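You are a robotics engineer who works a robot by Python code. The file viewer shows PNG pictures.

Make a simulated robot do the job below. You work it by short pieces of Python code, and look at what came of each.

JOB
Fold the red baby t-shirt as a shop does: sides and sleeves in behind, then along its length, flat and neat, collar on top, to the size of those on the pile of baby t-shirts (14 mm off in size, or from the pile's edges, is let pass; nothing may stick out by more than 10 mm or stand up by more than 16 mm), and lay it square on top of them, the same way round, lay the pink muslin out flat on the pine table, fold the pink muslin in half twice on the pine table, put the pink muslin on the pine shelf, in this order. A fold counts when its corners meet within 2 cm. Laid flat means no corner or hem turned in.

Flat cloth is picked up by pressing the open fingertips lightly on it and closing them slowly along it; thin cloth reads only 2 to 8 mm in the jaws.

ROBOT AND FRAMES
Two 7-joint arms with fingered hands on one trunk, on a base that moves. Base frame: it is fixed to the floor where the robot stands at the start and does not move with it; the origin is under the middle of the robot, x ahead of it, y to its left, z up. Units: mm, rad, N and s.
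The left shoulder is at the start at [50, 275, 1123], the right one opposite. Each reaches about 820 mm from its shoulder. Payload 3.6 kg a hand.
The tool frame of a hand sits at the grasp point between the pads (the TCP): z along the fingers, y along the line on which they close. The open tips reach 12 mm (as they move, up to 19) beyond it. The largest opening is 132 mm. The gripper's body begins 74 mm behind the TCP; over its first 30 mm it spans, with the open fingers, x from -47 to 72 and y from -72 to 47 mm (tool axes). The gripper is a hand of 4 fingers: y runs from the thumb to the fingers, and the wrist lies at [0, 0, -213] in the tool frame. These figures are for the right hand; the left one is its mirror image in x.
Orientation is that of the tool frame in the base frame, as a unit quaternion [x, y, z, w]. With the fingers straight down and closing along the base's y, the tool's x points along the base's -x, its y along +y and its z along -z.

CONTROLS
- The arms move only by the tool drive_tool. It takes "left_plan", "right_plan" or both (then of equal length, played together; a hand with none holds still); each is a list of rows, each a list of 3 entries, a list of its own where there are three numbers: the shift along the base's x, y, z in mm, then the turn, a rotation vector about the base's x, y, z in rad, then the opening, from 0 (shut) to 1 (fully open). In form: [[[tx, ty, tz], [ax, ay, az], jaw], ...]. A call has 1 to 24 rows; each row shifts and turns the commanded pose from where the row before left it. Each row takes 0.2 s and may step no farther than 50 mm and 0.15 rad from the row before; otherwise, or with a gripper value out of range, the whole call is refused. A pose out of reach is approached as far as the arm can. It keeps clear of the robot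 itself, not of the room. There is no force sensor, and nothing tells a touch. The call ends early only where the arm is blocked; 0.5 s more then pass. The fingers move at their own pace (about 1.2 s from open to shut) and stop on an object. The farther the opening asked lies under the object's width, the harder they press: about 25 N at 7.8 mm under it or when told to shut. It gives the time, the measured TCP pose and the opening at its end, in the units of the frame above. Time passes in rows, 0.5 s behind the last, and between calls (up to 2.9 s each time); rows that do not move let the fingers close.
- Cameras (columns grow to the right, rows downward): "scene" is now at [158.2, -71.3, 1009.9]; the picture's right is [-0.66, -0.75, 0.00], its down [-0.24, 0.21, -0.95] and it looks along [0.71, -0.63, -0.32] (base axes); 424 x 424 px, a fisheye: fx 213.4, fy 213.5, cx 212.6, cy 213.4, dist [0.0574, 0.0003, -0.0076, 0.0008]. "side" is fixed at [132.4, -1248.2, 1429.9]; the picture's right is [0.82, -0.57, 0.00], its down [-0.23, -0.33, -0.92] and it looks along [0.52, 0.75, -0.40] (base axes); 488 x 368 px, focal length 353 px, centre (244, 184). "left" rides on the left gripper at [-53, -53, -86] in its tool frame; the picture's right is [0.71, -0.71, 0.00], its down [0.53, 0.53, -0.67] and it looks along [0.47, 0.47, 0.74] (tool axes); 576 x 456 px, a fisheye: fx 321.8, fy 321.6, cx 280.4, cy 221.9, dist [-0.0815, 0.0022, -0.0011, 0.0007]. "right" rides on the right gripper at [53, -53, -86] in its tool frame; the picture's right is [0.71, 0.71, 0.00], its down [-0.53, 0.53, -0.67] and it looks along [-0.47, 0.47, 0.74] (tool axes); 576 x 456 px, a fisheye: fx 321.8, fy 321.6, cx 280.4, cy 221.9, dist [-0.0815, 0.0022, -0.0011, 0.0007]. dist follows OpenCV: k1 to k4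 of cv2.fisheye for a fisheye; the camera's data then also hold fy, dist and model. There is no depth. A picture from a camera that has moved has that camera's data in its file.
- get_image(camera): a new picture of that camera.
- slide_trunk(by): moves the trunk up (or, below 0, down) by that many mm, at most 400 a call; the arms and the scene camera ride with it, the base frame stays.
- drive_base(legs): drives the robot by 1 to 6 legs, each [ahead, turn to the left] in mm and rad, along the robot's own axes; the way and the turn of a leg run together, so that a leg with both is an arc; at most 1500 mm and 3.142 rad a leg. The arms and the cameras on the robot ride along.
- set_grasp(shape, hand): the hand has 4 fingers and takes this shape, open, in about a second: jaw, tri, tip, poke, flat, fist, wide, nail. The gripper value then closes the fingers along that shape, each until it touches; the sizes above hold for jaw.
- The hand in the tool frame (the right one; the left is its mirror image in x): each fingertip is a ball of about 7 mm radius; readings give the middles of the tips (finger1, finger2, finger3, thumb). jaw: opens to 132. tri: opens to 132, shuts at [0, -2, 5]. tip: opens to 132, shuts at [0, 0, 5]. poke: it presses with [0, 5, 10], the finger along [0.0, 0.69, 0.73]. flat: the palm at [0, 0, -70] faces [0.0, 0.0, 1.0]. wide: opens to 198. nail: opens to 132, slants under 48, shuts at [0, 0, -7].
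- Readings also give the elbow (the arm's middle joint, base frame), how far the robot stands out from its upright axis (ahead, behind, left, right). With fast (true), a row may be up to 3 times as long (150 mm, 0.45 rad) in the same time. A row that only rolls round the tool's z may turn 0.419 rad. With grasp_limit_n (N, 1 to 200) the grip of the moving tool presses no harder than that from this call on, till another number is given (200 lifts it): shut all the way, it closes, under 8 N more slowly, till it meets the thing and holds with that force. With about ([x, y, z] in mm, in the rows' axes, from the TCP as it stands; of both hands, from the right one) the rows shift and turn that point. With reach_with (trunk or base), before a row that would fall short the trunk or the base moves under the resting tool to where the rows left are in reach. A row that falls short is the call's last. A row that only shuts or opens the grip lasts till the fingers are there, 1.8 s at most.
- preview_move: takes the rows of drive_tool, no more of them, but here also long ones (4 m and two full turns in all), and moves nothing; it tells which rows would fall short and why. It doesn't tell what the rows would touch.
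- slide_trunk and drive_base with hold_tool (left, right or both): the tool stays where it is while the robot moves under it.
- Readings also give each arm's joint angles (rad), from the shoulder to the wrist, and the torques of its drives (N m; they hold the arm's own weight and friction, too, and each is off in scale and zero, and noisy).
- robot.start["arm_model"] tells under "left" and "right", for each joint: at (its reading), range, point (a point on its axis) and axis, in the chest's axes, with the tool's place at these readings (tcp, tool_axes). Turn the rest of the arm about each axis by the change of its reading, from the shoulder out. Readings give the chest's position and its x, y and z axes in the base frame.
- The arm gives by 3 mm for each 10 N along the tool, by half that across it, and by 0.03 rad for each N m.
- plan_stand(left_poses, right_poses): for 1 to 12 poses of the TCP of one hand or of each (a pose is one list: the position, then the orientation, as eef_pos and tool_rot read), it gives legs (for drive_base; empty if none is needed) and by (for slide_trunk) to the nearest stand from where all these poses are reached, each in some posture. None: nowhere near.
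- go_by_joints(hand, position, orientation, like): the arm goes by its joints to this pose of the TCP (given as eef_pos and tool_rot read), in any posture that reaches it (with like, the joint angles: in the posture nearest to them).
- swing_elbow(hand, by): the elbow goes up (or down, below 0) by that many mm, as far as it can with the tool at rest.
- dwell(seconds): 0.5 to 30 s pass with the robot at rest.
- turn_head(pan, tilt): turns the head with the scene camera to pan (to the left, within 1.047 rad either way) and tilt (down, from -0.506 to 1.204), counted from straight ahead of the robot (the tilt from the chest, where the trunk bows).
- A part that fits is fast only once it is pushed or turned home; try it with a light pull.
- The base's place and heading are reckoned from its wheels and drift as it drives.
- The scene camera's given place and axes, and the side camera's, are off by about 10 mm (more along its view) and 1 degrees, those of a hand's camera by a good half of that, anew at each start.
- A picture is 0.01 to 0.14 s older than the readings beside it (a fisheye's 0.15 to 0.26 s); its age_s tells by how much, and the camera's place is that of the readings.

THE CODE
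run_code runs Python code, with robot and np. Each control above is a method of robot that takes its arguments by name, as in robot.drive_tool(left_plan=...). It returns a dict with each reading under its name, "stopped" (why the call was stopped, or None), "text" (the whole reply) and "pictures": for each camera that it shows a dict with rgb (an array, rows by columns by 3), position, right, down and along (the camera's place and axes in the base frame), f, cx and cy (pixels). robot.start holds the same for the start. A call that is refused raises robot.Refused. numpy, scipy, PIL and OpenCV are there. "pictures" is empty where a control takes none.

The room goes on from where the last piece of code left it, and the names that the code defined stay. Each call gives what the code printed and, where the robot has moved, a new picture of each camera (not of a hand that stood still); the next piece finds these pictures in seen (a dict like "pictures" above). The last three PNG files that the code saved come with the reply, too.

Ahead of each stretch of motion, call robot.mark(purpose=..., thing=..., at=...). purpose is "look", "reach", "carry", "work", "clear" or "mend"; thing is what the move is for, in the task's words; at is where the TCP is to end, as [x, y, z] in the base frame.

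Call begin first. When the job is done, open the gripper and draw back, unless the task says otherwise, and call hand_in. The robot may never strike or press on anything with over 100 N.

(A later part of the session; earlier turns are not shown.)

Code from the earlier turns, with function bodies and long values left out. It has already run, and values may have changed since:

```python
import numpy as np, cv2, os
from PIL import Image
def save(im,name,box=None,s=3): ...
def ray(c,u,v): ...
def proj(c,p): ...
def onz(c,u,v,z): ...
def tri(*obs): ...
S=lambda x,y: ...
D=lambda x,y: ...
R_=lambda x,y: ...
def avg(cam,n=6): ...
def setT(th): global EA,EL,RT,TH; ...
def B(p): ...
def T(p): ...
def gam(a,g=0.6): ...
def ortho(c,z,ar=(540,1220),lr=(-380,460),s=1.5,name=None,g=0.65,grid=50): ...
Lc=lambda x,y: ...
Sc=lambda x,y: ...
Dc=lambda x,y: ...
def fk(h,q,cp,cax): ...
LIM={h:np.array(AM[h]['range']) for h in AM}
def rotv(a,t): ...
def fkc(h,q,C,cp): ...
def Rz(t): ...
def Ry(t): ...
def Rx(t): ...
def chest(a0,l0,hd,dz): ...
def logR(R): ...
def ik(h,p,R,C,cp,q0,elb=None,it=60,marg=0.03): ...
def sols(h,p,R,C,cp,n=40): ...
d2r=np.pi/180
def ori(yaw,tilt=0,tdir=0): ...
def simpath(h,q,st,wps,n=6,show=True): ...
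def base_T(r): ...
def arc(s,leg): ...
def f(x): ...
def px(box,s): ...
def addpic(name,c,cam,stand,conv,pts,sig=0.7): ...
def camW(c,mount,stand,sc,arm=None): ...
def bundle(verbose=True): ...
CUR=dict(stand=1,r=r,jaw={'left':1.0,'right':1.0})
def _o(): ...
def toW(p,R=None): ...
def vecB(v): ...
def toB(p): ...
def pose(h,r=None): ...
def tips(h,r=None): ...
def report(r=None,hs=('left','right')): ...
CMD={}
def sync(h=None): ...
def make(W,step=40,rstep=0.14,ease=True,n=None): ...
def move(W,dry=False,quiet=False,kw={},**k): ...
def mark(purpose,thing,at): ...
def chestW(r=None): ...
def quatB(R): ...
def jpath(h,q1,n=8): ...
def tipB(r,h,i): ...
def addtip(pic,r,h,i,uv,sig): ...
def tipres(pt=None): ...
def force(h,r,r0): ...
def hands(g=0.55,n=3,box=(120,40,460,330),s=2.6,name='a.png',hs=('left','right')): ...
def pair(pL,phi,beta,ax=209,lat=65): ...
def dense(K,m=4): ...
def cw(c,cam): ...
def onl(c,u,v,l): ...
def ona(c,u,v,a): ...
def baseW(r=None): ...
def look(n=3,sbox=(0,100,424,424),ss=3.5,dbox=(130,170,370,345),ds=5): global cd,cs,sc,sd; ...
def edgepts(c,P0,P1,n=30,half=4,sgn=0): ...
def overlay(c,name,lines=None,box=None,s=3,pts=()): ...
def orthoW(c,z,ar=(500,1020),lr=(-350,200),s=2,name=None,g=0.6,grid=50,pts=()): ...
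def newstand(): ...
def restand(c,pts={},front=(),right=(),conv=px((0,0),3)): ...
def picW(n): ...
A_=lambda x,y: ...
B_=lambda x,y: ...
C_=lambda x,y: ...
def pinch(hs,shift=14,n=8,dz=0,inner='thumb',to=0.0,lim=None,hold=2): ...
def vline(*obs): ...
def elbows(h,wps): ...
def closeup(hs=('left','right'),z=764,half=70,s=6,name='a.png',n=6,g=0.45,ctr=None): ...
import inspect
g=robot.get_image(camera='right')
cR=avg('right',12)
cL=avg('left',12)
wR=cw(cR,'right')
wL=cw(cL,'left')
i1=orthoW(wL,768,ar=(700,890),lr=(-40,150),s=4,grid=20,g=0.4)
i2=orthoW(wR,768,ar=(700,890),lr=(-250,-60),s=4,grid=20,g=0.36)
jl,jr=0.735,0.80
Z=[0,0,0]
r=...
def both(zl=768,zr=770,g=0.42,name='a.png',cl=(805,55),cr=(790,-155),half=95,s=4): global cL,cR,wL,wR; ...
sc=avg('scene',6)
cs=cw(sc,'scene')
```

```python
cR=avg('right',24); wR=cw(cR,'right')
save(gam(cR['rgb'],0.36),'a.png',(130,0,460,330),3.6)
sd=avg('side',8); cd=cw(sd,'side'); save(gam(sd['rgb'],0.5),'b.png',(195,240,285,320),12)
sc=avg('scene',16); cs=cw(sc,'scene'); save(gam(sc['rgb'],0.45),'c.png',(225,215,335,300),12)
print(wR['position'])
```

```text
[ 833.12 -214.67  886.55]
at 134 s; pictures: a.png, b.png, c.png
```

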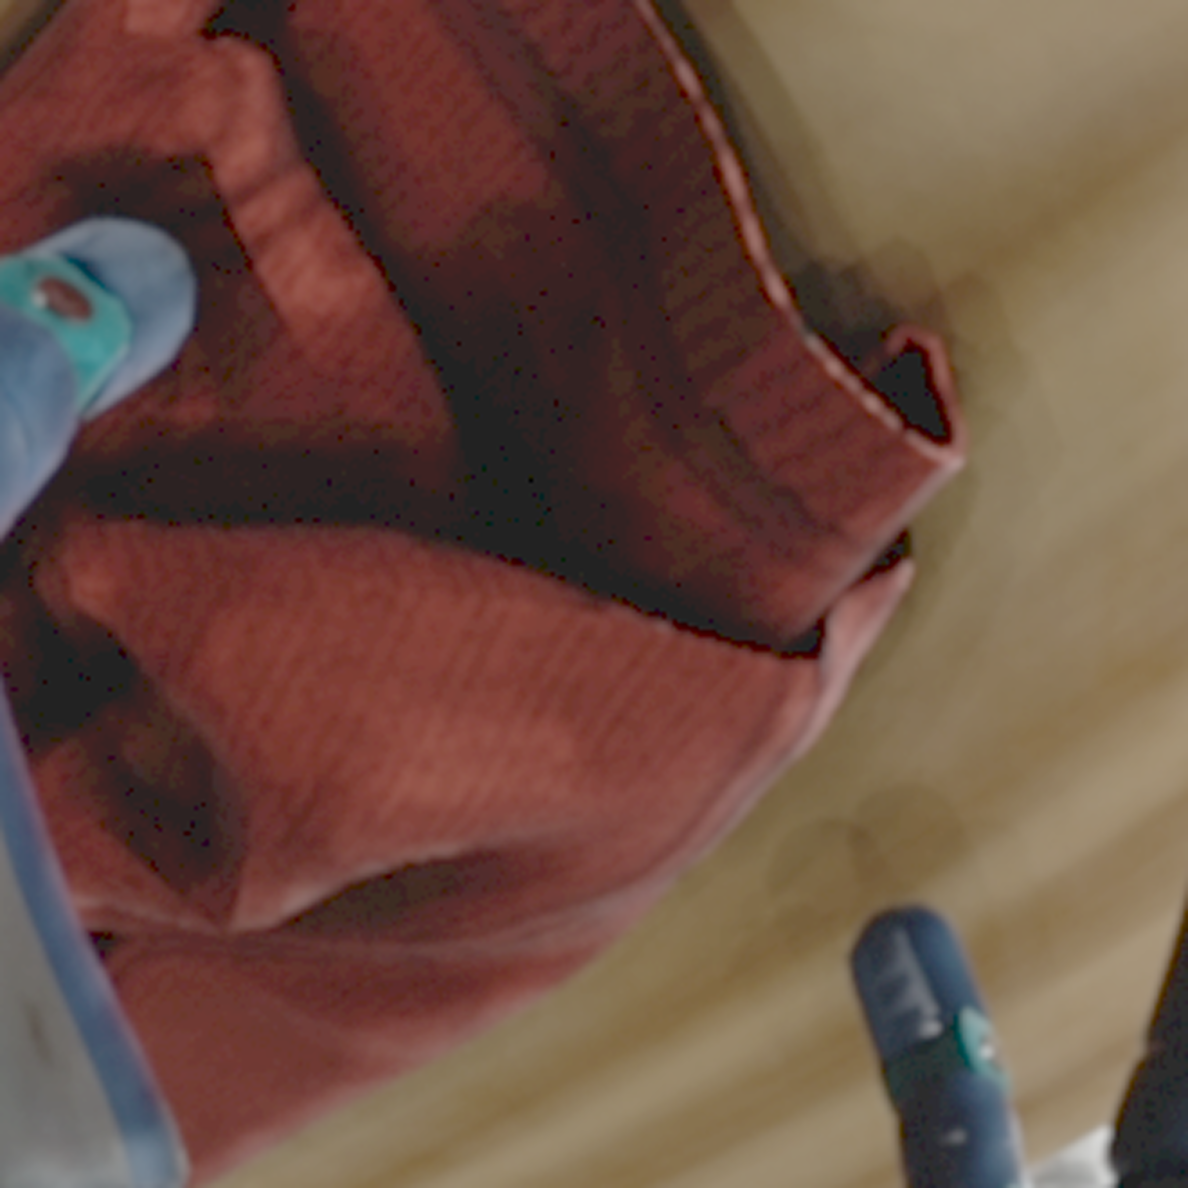

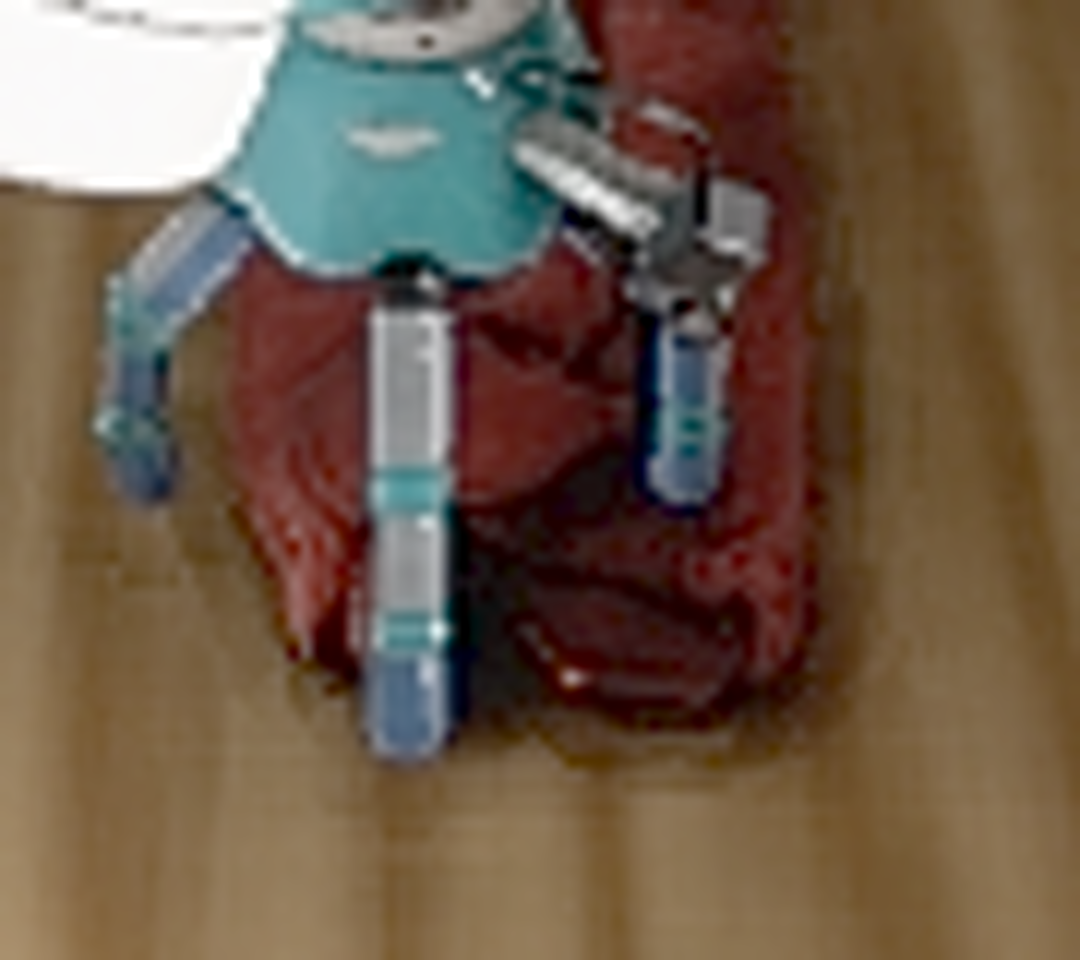

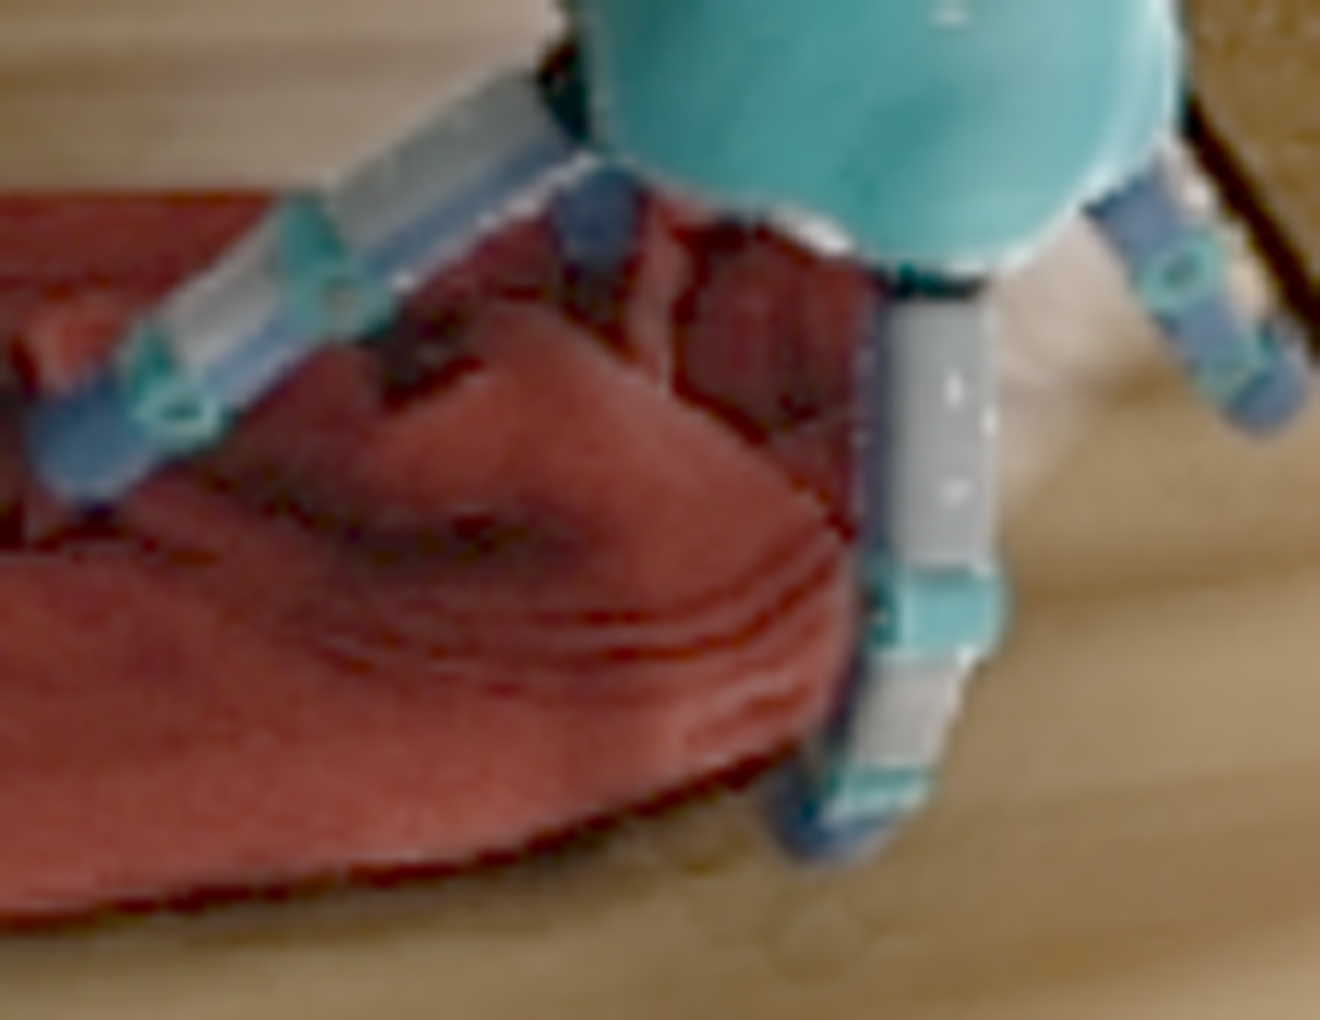

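```python
cL=avg('left',30); wL=cw(cL,'left')
save(gam(cL['rgb'],0.36),'a.png',(90,0,400,300),4)
save(gam(sc['rgb'],0.42),'c.png',(110,220,210,305),12)
pa=px((130,0),3.6); pb=px((195,240),12)
print(tri((wR,*pa(910,565)),(cd,*pb(300,655))))
for nm,uv in dict(neck=(910,330),ridge=(955,460),ridge2=(800,630),corner=(910,560),e1=(810,750),e2=(690,870),e3=(560,980)).items():
    print(nm,[onz(wR,*pa(*uv),z)[:2].round() for z in (764,772,785)])
pc=px((225,215),12)
for uv in ((790,745),(700,785),(600,825),(500,855),(300,885),(0,915)): print(onz(cs,*pc(*uv),765).round())
```

```text
(array([ 746.37, -196.87,  761.37]), [3.3, 3.3])
neck [array([ 778., -218.]), array([ 781., -218.]), array([ 787., -217.])]
ridge [array([ 760., -212.]), array([ 765., -212.]), array([ 773., -213.])]
ridge2 [array([ 754., -182.]), array([ 759., -184.]), array([ 767., -188.])]
corner [array([ 752., -199.]), array([ 758., -200.]), array([ 766., -202.])]
e1 [array([ 736., -171.]), array([ 743., -174.]), array([ 753., -178.])]
e2 [array([ 730., -144.]), array([ 737., -148.]), array([ 748., -156.])]
e3 [array([ 725., -112.]), array([ 732., -119.]), array([ 744., -129.])]
[ 745. -182.  765.]
[ 739. -166.  765.]
[ 734. -149.  765.]
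[ 730. -132.  765.]
[ 727. -102.  765.]
[725. -59. 765.]
at 134 s; pictures: a.png, c.png
```

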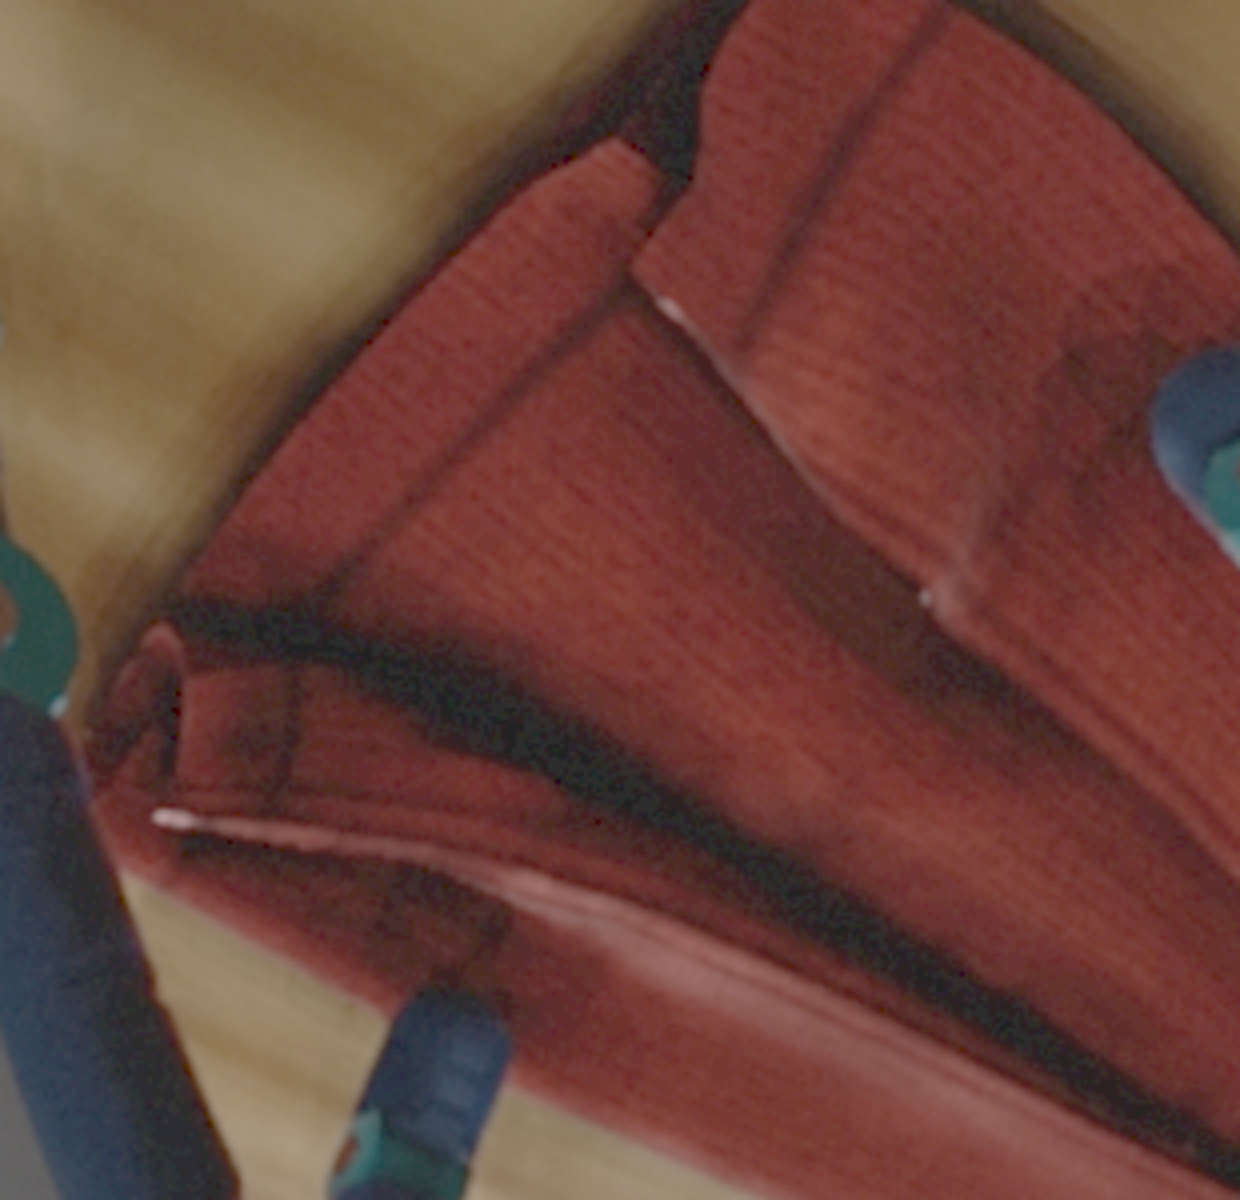

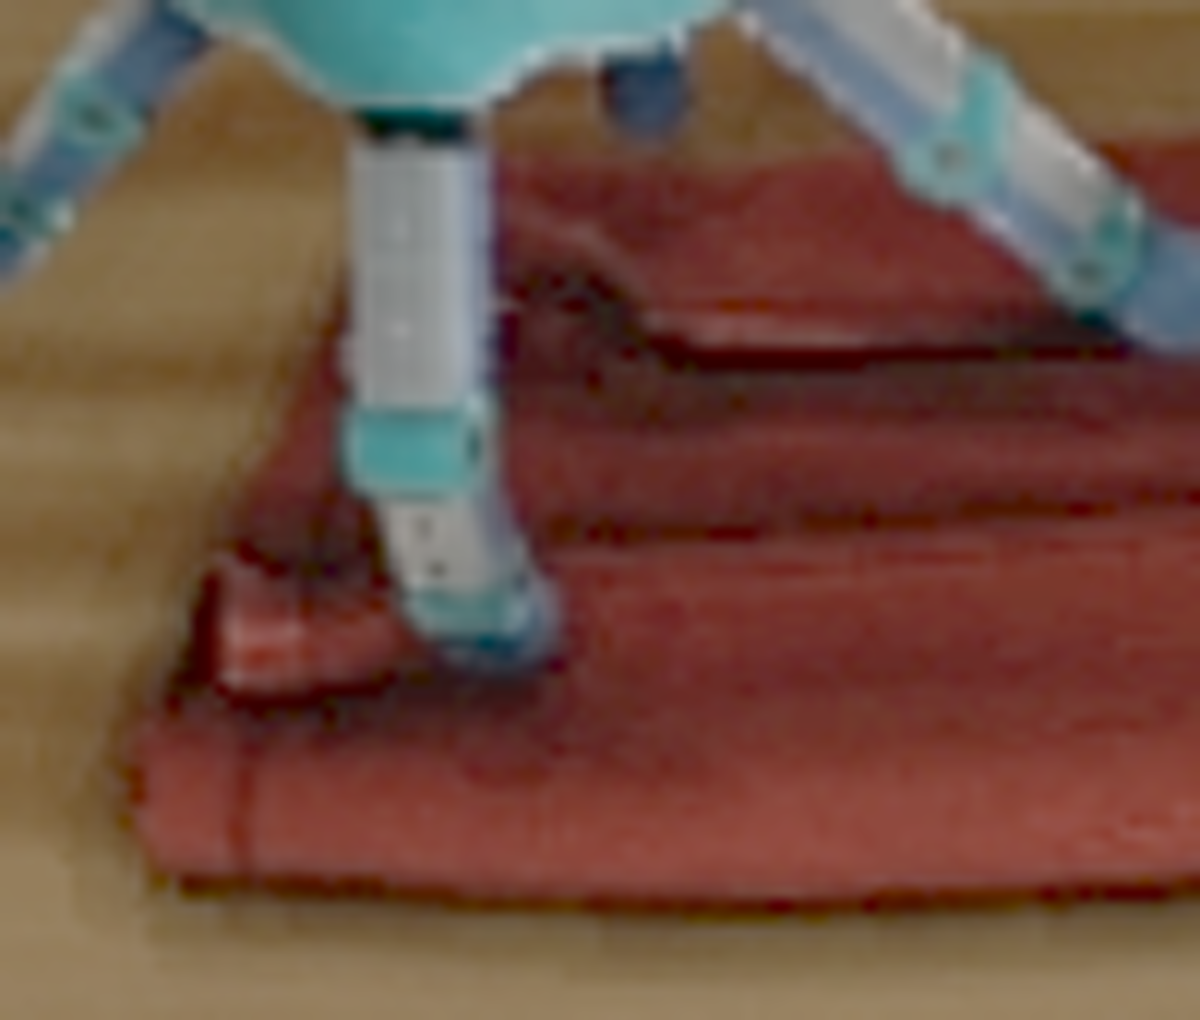

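```python
mark('mend','red baby t-shirt',(803,-176,776))
r0=move({'left':[((801,92,803),ori(86),None),((801,103,799),None,None)],
         'right':[((795,-174,805),ori(98),0.62),((803,-176,801),ori(102),0.62)]},n=4,quiet=True)
r=move({'left':[((801,103,772),None,None)],'right':[((803,-176,775),None,None)]},n=4)
print(force('left',r,r0).round(1),force('right',r,r0).round(1))
both(cl=(800,70),cr=(790,-160),g=0.38)
```

```text
t 136.4 stopped None
left tcp [800.4 101.8 774.6] z [-0.  0. -1.] y [-1.    0.07  0.  ] w 96.9 elb [ 649.  325. 1092.] q [ 1.21  0.4  -1.51  1.36 -1.85  1.23  1.01]
    tips [[0.6, 56.1, 4.9], [-0.6, -55.7, 5.2]] tq [10.99  1.59  3.25 -0.37 -0.08 -0.1  -0.01]
right tcp [ 801.  -177.6  776.3] z [ 0.01  0.   -1.  ] y [-0.98 -0.21 -0.01] w 81.3 elb [ 735. -427. 1122.] q [ 1.14  0.84 -1.58  1.79 -1.92  1.13  1.22]
    tips [[0.6, 48.4, 4.6], [-0.3, -46.8, 5.2]] tq [10.09  3.28  4.66  0.64  0.05 -0.11  0.03]
[0.1 0.7 5.3] [-0.  -1.4  5.7]
at 136 s; pictures: scene, right, left, side, a.png
```

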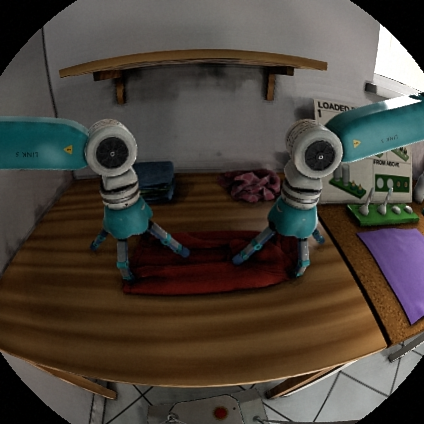

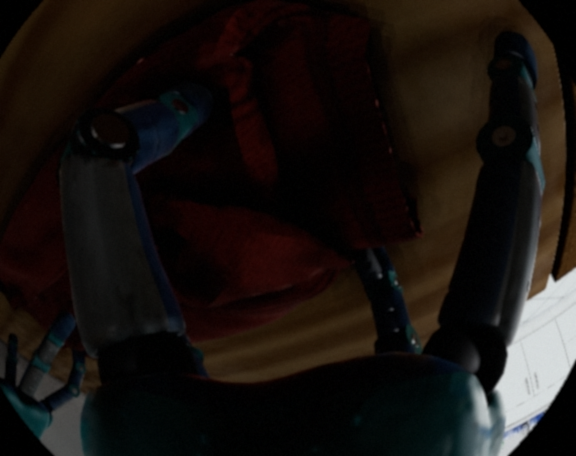

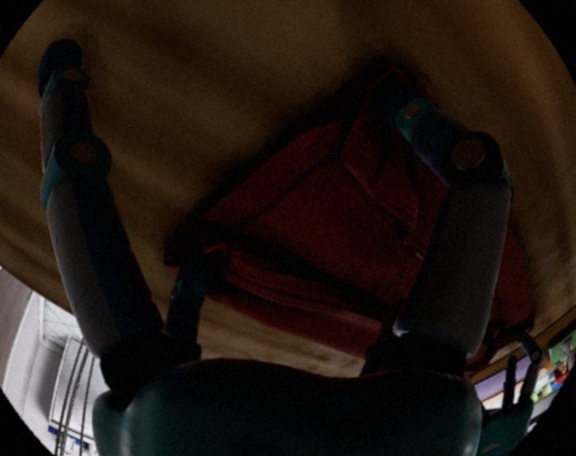

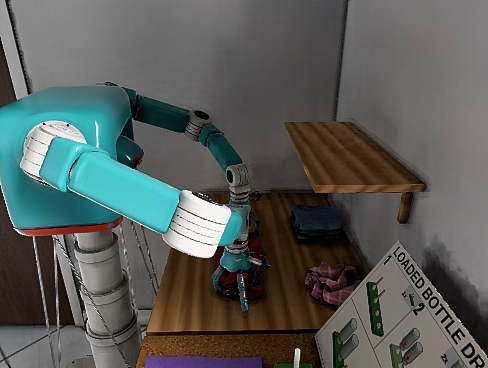

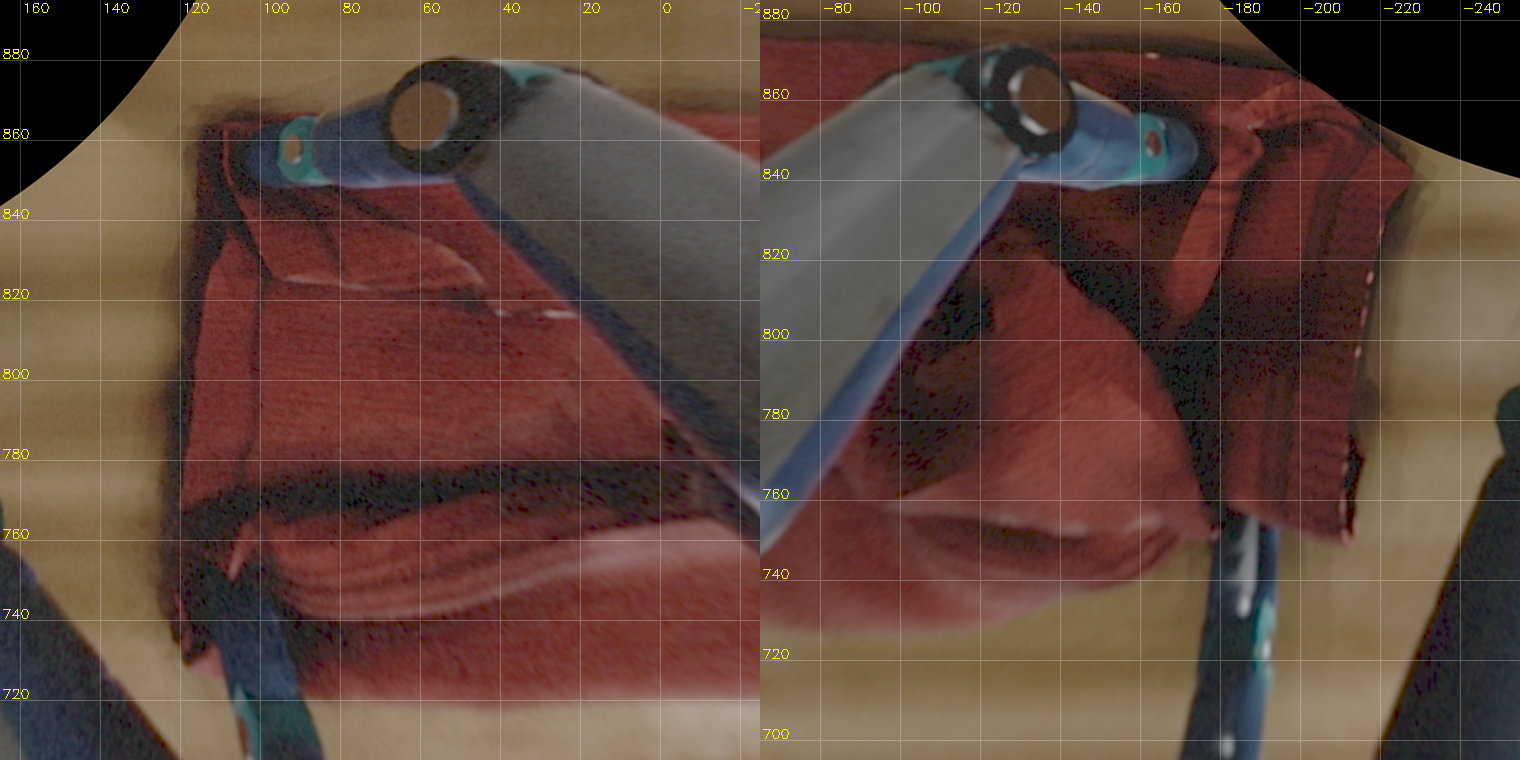

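```python
sd=avg('side',8); cd=cw(sd,'side'); save(gam(sd['rgb'],0.45),'b.png',(195,240,285,320),12)
sc=avg('scene',20); cs=cw(sc,'scene'); save(gam(sc['rgb'],0.42),'c.png',(255,235,335,300),15)
cR=avg('right',30); save(gam(cR['rgb'],0.33),'a.png',(250,150,460,340),5)
```

```text
at 136 s; pictures: b.png, c.png, a.png
```

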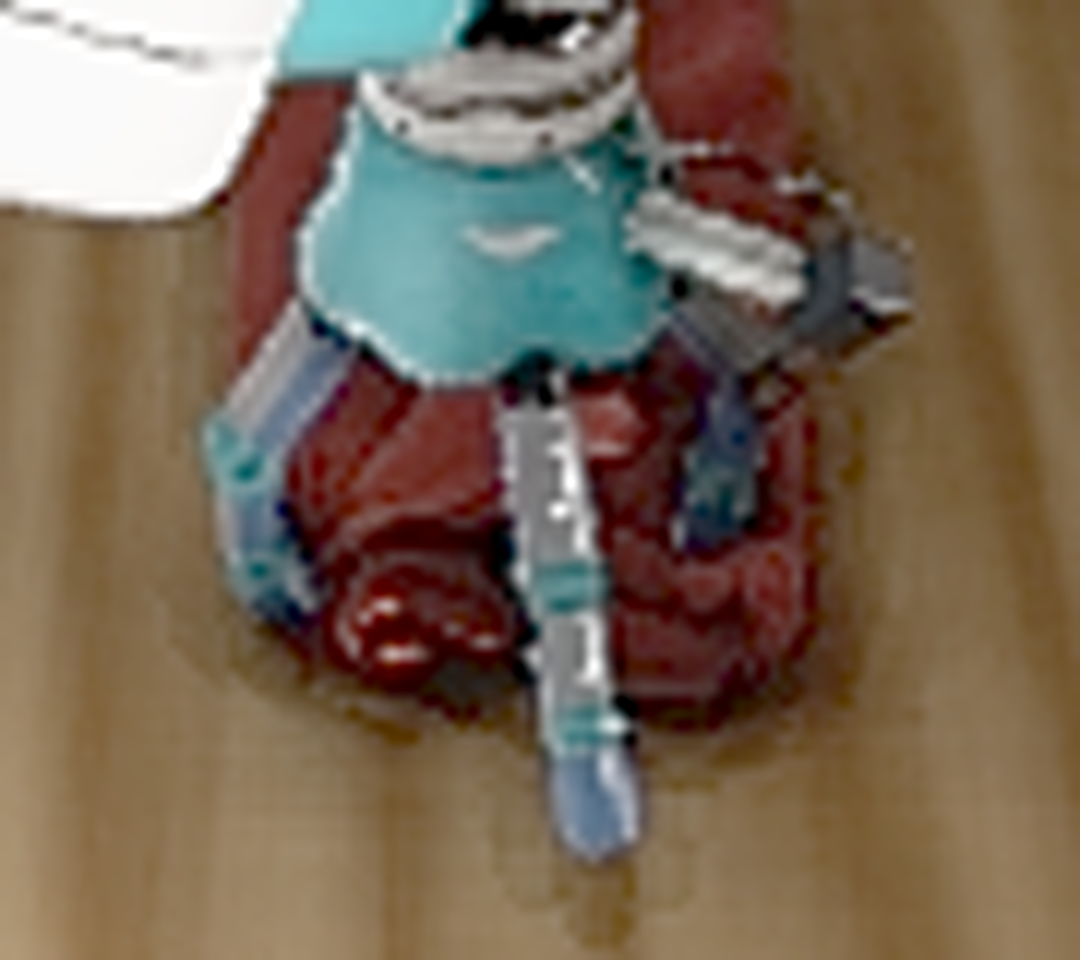

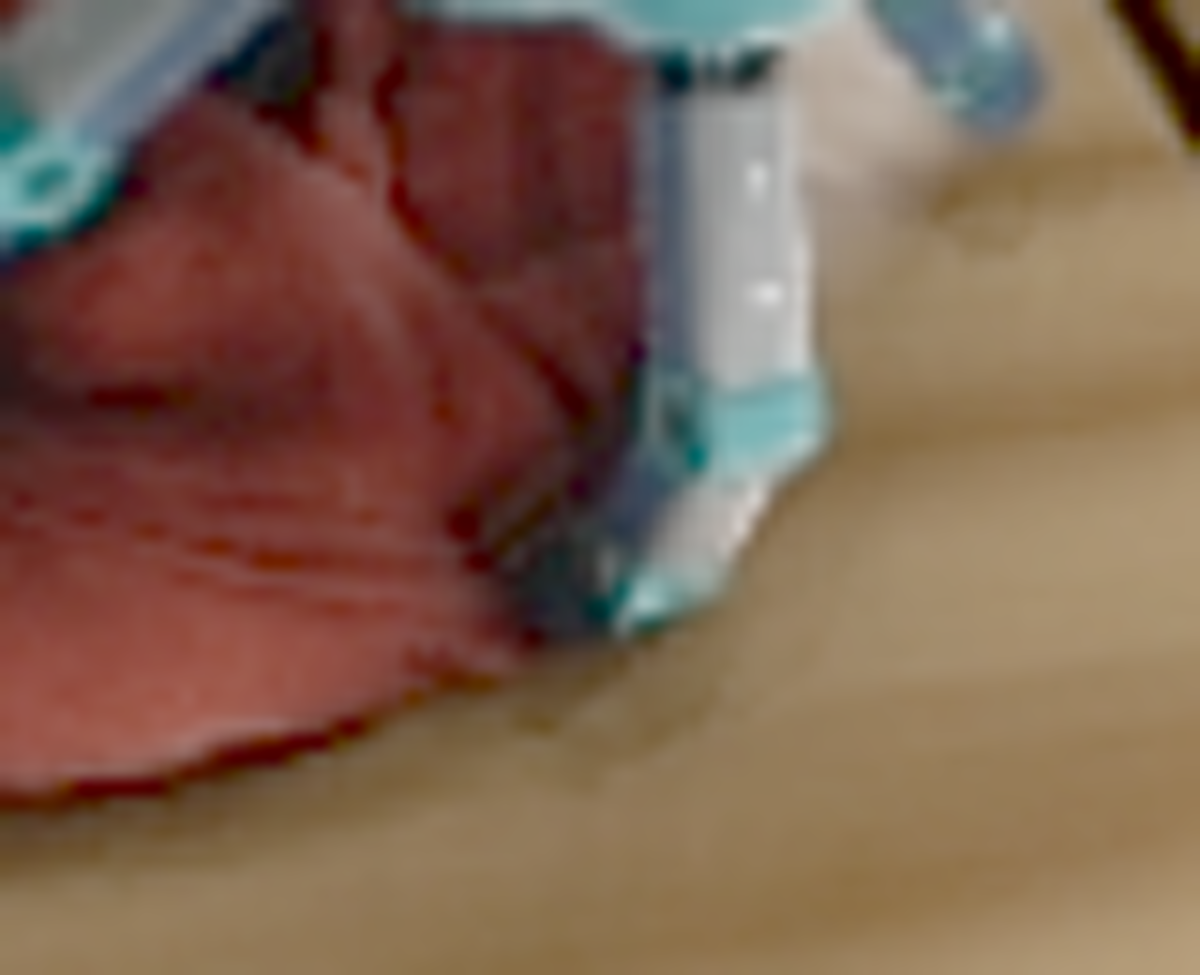

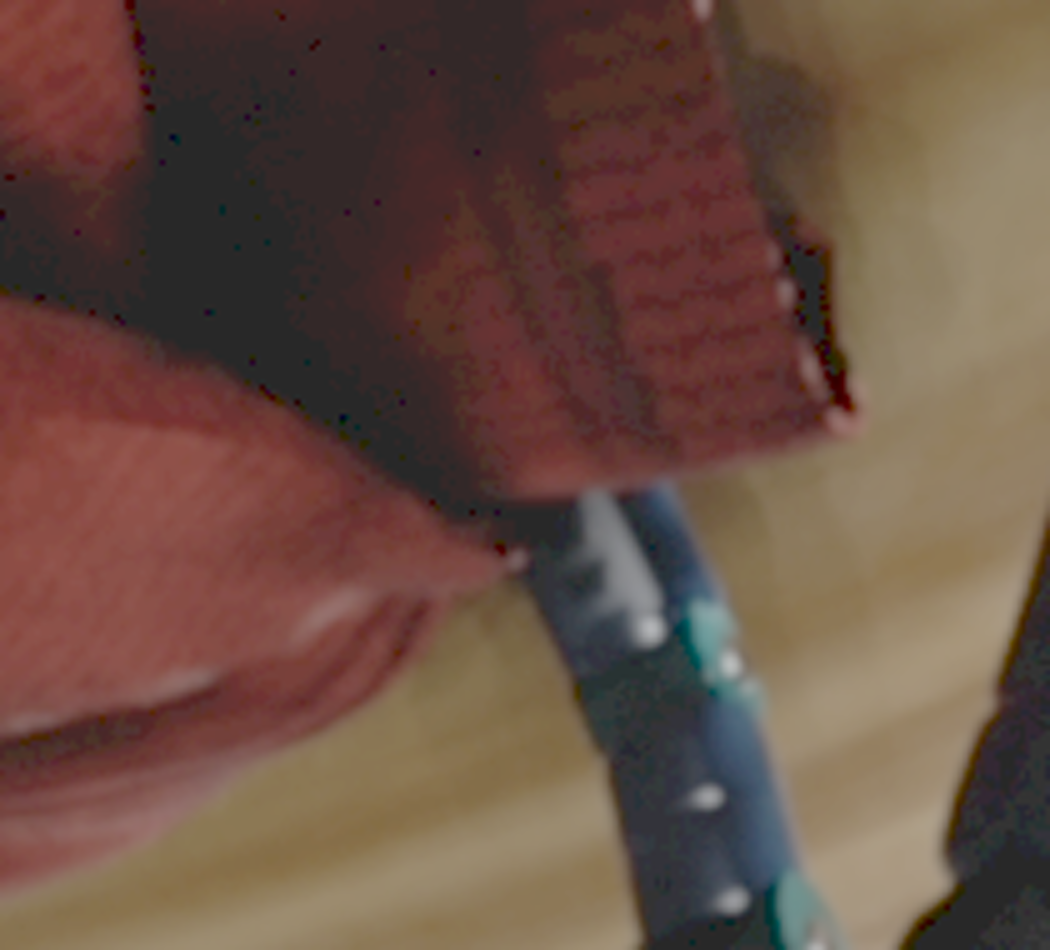

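```python
def rowsW(h,steps):
    "steps: [(dW, jaw)] pure shifts"
    out=[]
    for d,j in steps:
        out.append([vecB(np.array(d,float)).tolist(),[0,0,0],j]); CMD[h]=(CMD[h][0]+np.array(d,float),CMD[h][1]); CUR['jaw'][h]=j
    return out
def go(**S):
    kw=S.pop('kw',{})
    r=robot.drive_tool(**{h+'_plan':rowsW(h,s) for h,s in S.items()},**kw); CUR['r']=r
    if r['stopped']: print('STOPPED',r['stopped']); sync()
    return r
j=0.62+30/132; jl=CUR['jaw']['left']
r=go(right=[((-6,-1,-0.5),0.62),((-6,-1,0),j),((-3,-1,0),j),((0,0,0),j),((0,0,5),j),((0,0,10),j),((0,0,10),j),((0,0,5),j)],
     left=[((0,0,-1),jl),((0,0,0),jl),((0,0,0),jl),((0,0,0),jl),((0,0,6),jl),((0,0,10),jl),((0,-5,10),jl),((0,-5,5),jl)])
report(r)
sc=avg('scene',6); sc=avg('scene',6); cs=cw(sc,'scene'); both(cl=(800,60),cr=(795,-160)); orthoW(cs,766,ar=(660,920),lr=(-290,170),s=3.3,name='b.png',grid=20,g=0.5)
```

```text
t 138.5 stopped None
left tcp [799.7  92.  802.7] z [ 0.  0. -1.] y [-1.    0.07 -0.  ] w 96.6 elb [ 654.  325. 1108.] q [ 1.25  0.41 -1.48  1.42 -1.83  1.28  1.05]
    tips [[0.0, 55.3, 4.7], [0.7, -55.4, 4.6]] tq [13.1   2.27  4.69  0.27 -0.1   0.03  0.07]
right tcp [ 785.6 -180.1  803.9] z [ 0.  0. -1.] y [-0.98 -0.21 -0.  ] w 112.8 elb [ 735. -438. 1141.] q [ 1.18  0.9  -1.58  1.91 -1.9   1.16  1.28]
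    tips [[0.3, 63.2, 5.5], [0.3, -63.7, 5.9]] tq [11.93  4.22  5.8   0.54  0.11  0.12 -0.12]
at 138 s; pictures: scene, right, left, side, a.png, b.png
```

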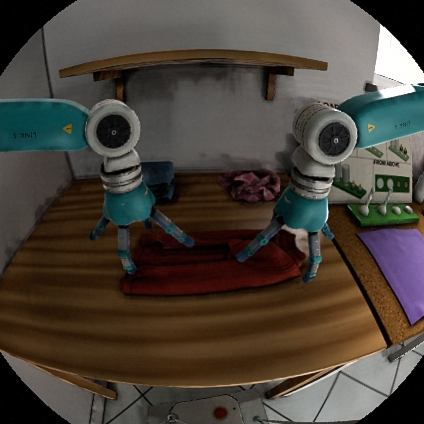

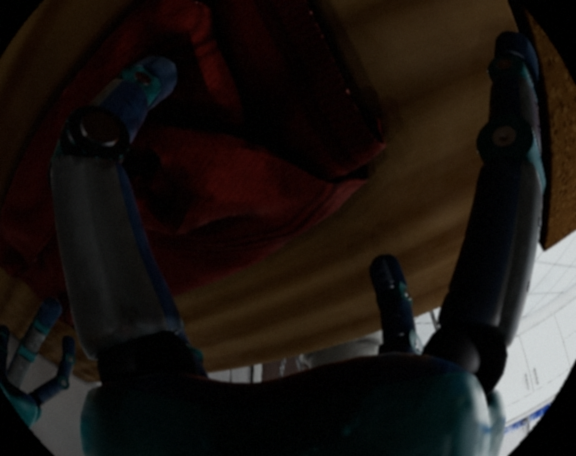

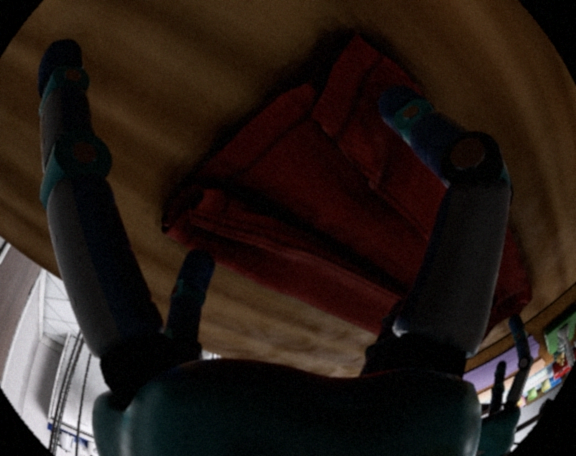

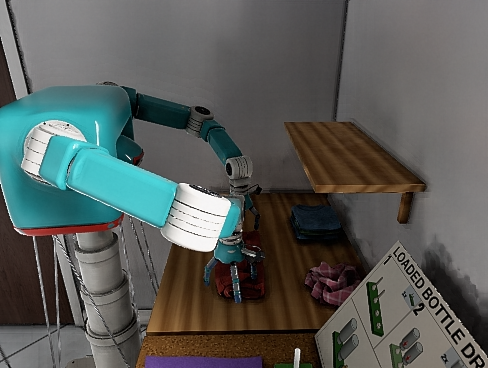

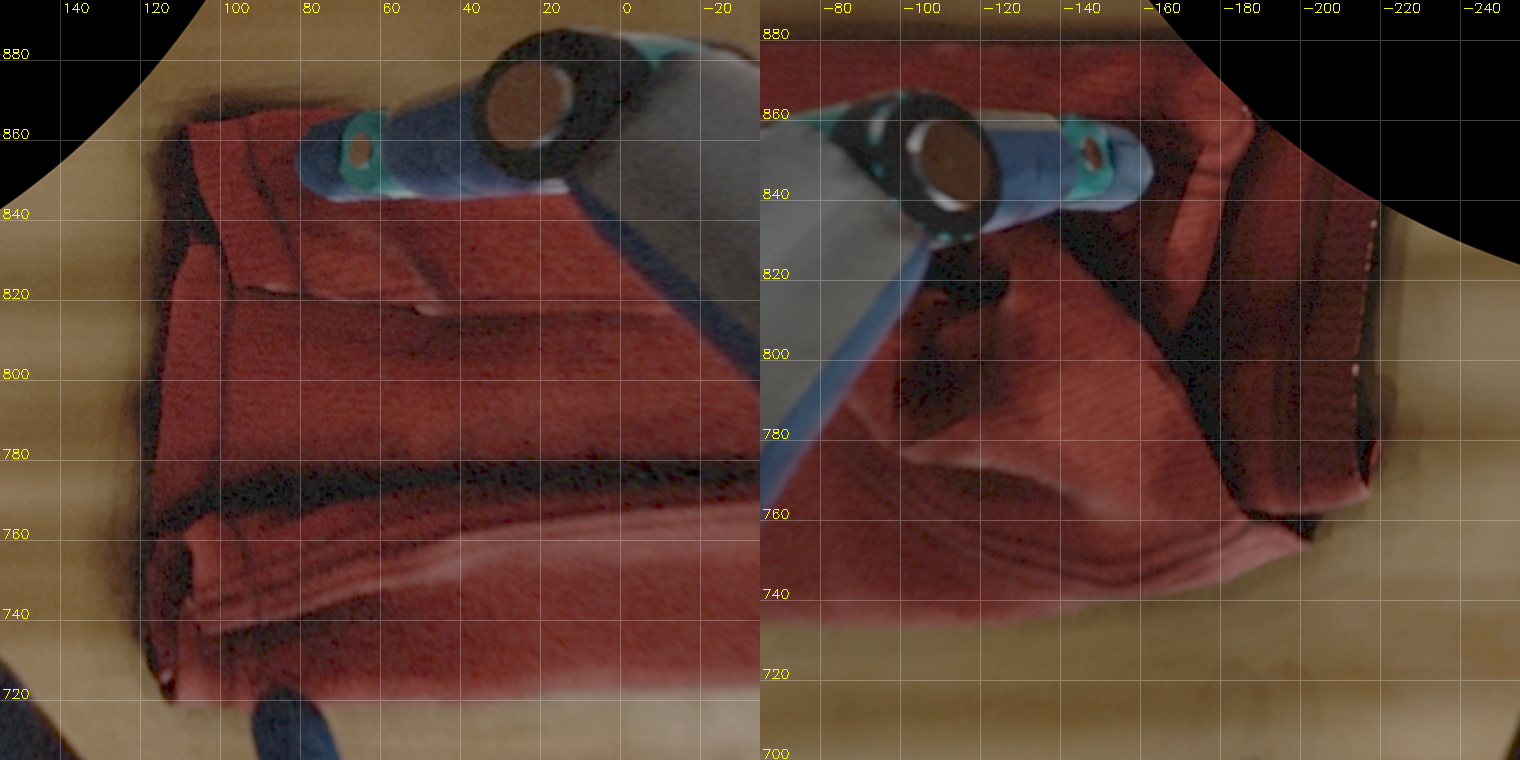

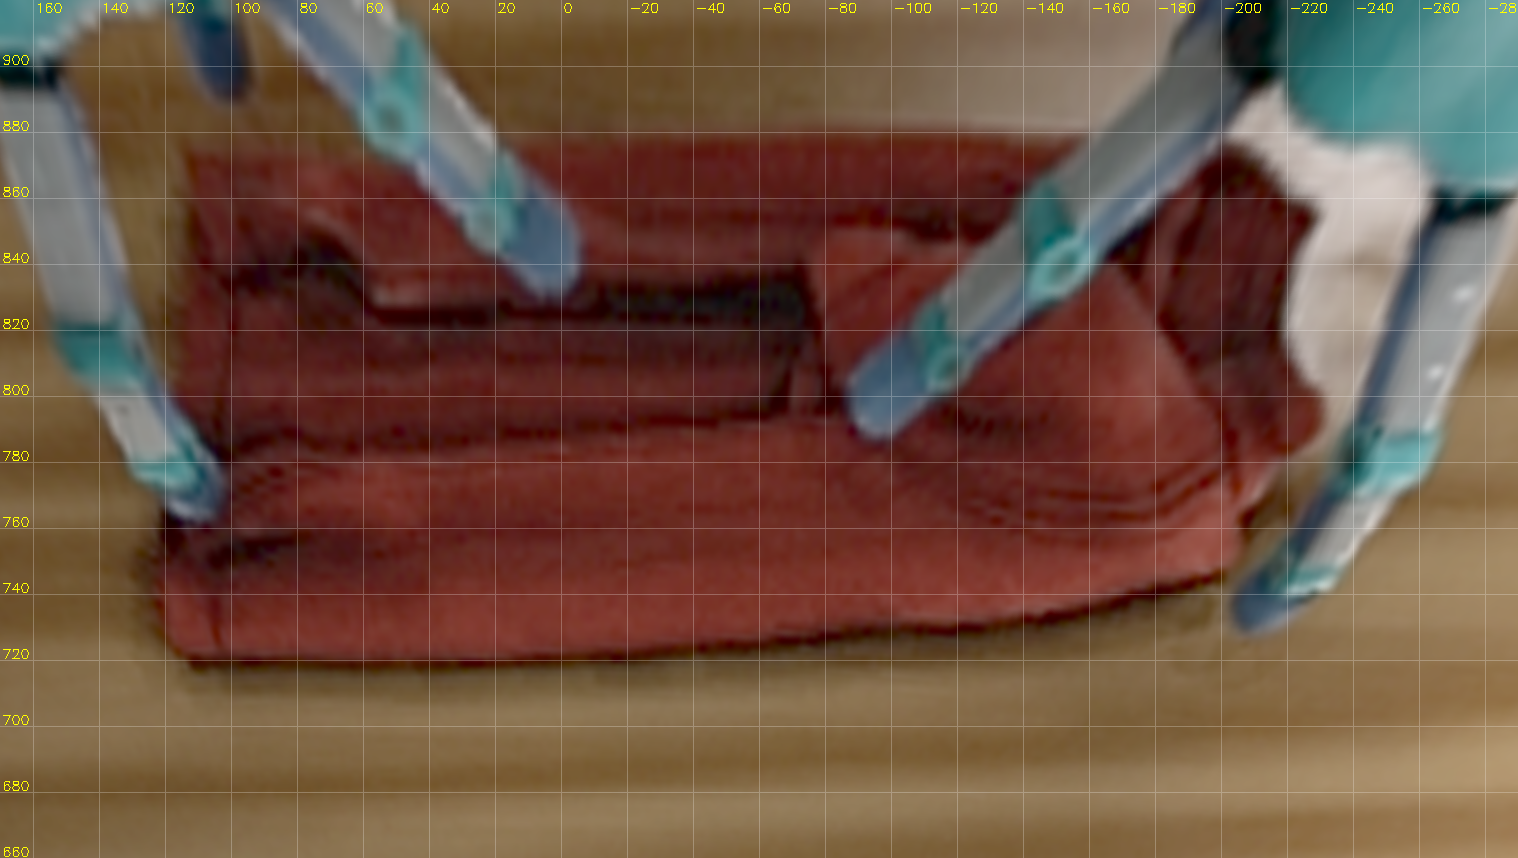

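```python
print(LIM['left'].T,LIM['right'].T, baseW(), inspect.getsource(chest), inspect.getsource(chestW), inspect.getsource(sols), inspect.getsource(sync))
def strip_path(c0,ang0,c1,ang1,offs,yaw0,z,ts):
    out=[]
    for t in ts:
        c=np.array(c0)+(np.array(c1)-np.array(c0))*t; an=ang0+(ang1-ang0)*t
        u=np.array([np.cos(an*d2r),np.sin(an*d2r)])
        out.append((np.r_[c+offs*u,z],ori(yaw0+an-ang0)))
    return out
ts=np.linspace(0,1,5)
for l0 in (-50,-20):
    PR=strip_path((804,-100),-86.6,(647,l0),-180,0,138.4,775,ts); PL=strip_path((804,-100),-86.6,(647,l0),-180,-160,138.4,773,ts)
    elbows('right',PR); elbows('left',PL)
```

```text
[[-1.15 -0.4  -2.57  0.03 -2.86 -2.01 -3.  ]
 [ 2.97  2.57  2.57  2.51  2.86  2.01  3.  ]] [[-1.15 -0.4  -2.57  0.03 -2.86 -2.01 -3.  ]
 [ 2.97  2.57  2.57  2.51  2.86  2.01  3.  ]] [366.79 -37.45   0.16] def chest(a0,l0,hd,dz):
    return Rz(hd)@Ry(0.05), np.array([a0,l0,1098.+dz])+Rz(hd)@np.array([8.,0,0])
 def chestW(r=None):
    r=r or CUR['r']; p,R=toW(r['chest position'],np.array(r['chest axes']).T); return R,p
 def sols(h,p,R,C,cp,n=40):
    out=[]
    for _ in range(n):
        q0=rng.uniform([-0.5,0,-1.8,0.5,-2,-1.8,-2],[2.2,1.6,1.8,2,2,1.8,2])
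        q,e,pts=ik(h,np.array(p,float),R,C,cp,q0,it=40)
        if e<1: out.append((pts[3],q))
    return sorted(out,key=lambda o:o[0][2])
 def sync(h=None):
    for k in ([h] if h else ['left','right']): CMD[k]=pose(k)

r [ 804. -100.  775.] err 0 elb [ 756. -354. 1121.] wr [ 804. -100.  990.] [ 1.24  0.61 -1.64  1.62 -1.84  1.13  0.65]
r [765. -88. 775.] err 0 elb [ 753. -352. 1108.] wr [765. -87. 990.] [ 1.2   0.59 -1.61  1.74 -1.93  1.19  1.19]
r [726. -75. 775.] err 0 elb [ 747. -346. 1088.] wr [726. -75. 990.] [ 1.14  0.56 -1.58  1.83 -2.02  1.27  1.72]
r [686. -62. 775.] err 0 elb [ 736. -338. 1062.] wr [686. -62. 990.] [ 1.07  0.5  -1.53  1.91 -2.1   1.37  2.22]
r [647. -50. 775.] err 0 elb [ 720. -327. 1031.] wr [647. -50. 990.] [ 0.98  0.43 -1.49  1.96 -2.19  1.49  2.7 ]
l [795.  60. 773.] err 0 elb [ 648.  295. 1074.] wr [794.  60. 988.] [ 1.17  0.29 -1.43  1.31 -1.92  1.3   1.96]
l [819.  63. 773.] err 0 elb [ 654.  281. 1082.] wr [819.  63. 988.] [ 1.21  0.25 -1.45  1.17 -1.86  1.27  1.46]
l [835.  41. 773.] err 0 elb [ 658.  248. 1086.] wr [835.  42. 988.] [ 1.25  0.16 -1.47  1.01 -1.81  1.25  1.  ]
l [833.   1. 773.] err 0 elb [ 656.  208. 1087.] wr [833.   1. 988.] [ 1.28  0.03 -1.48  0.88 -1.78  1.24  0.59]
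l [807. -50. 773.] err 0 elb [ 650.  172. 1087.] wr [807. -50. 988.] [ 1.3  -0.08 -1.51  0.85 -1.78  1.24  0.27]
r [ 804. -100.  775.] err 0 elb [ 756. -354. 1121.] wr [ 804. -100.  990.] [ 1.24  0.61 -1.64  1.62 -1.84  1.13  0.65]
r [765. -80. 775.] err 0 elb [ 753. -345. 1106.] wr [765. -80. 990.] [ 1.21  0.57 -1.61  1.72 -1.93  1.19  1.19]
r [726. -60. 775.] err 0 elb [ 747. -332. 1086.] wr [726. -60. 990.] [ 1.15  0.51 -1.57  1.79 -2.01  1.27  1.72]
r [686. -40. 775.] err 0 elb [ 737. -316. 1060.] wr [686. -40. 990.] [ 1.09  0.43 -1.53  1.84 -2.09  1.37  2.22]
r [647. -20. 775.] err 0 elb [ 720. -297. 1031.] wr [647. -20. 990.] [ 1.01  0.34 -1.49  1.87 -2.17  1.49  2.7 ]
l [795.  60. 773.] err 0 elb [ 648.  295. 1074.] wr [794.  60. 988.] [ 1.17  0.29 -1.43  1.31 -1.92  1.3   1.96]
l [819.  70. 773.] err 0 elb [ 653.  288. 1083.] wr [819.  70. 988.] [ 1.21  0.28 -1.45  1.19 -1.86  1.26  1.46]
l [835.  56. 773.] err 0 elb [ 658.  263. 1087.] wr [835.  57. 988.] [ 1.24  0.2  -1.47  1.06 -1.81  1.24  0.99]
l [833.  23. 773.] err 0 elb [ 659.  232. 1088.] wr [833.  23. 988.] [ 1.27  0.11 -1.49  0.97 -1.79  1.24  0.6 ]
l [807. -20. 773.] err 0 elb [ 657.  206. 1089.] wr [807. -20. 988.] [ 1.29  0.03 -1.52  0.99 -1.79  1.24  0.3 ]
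at 138 s; pictures: none, as the robot has not moved
```

```python
mark('reach','red baby t-shirt',(804,-95,776))
for h in ('left','right'):
    r=robot.set_grasp(shape='jaw',hand=h); CUR['r']=r; CUR['jaw'][h]=1.0
sync(); report(r); print(r['left_fingertips'],r['right_fingertips'])
ts=np.linspace(0,1,7)
PR=strip_path((804,-95),-86.6,(642,-55),-180,0,138.4,774,ts); PL=strip_path((804,-95),-86.6,(642,-55),-180,-152,138.4,772,ts)
up=np.array([0,0,32])
WA={'left':[(PL[0][0]+up,PL[0][1],1)]+[(p,R,1) for p,R in PL],'right':[(PR[0][0]+up,PR[0][1],1)]+[(p,R,1) for p,R in PR]}
move(WA,dry=True)
```

```text
t 140.3 stopped None
left tcp [799.6  92.1 802.5] z [ 0.  0. -1.] y [-1.    0.07  0.  ] w 132.0 elb [ 654.  325. 1108.] q [ 1.25  0.41 -1.48  1.42 -1.83  1.28  1.05]
    tips [[0.1, 72.1, 4.6], [0.0, -73.9, 4.5]] tq [13.17  2.7   4.69  0.14 -0.08 -0.06  0.03]
right tcp [ 785.7 -180.2  803.7] z [ 0.  0. -1.] y [-0.98 -0.21 -0.  ] w 132.0 elb [ 735. -438. 1141.] q [ 1.18  0.89 -1.58  1.91 -1.9   1.16  1.28]
    tips [[-0.2, 72.9, 5.2], [0.8, -72.4, 4.7]] tq [11.71  4.22  5.81  1.05  0.07  0.1   0.  ]
[[-73.6, -0.2, 5.1], [0.1, 72.1, 4.6], [73.0, -0.6, 4.6], [0.0, -73.9, 4.5]] [[71.8, 0.2, 6.3], [-0.2, 72.9, 5.2], [-71.2, -0.1, 5.7], [0.8, -72.4, 4.7]]
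rows 21
every row is in reach
left fingertips at the last pose, as now bent (base frame): [[697.0, -482.0, 767.0], [612.0, -423.0, 767.0], [553.0, -509.0, 767.0], [639.0, -568.0, 767.0]]
right fingertips at the last pose, as now bent (base frame): [[428.0, -423.0, 769.0], [486.0, -337.0, 769.0], [570.0, -396.0, 768.0], [513.0, -482.0, 770.0]]
at 140 s; pictures: scene, right, left, side
```

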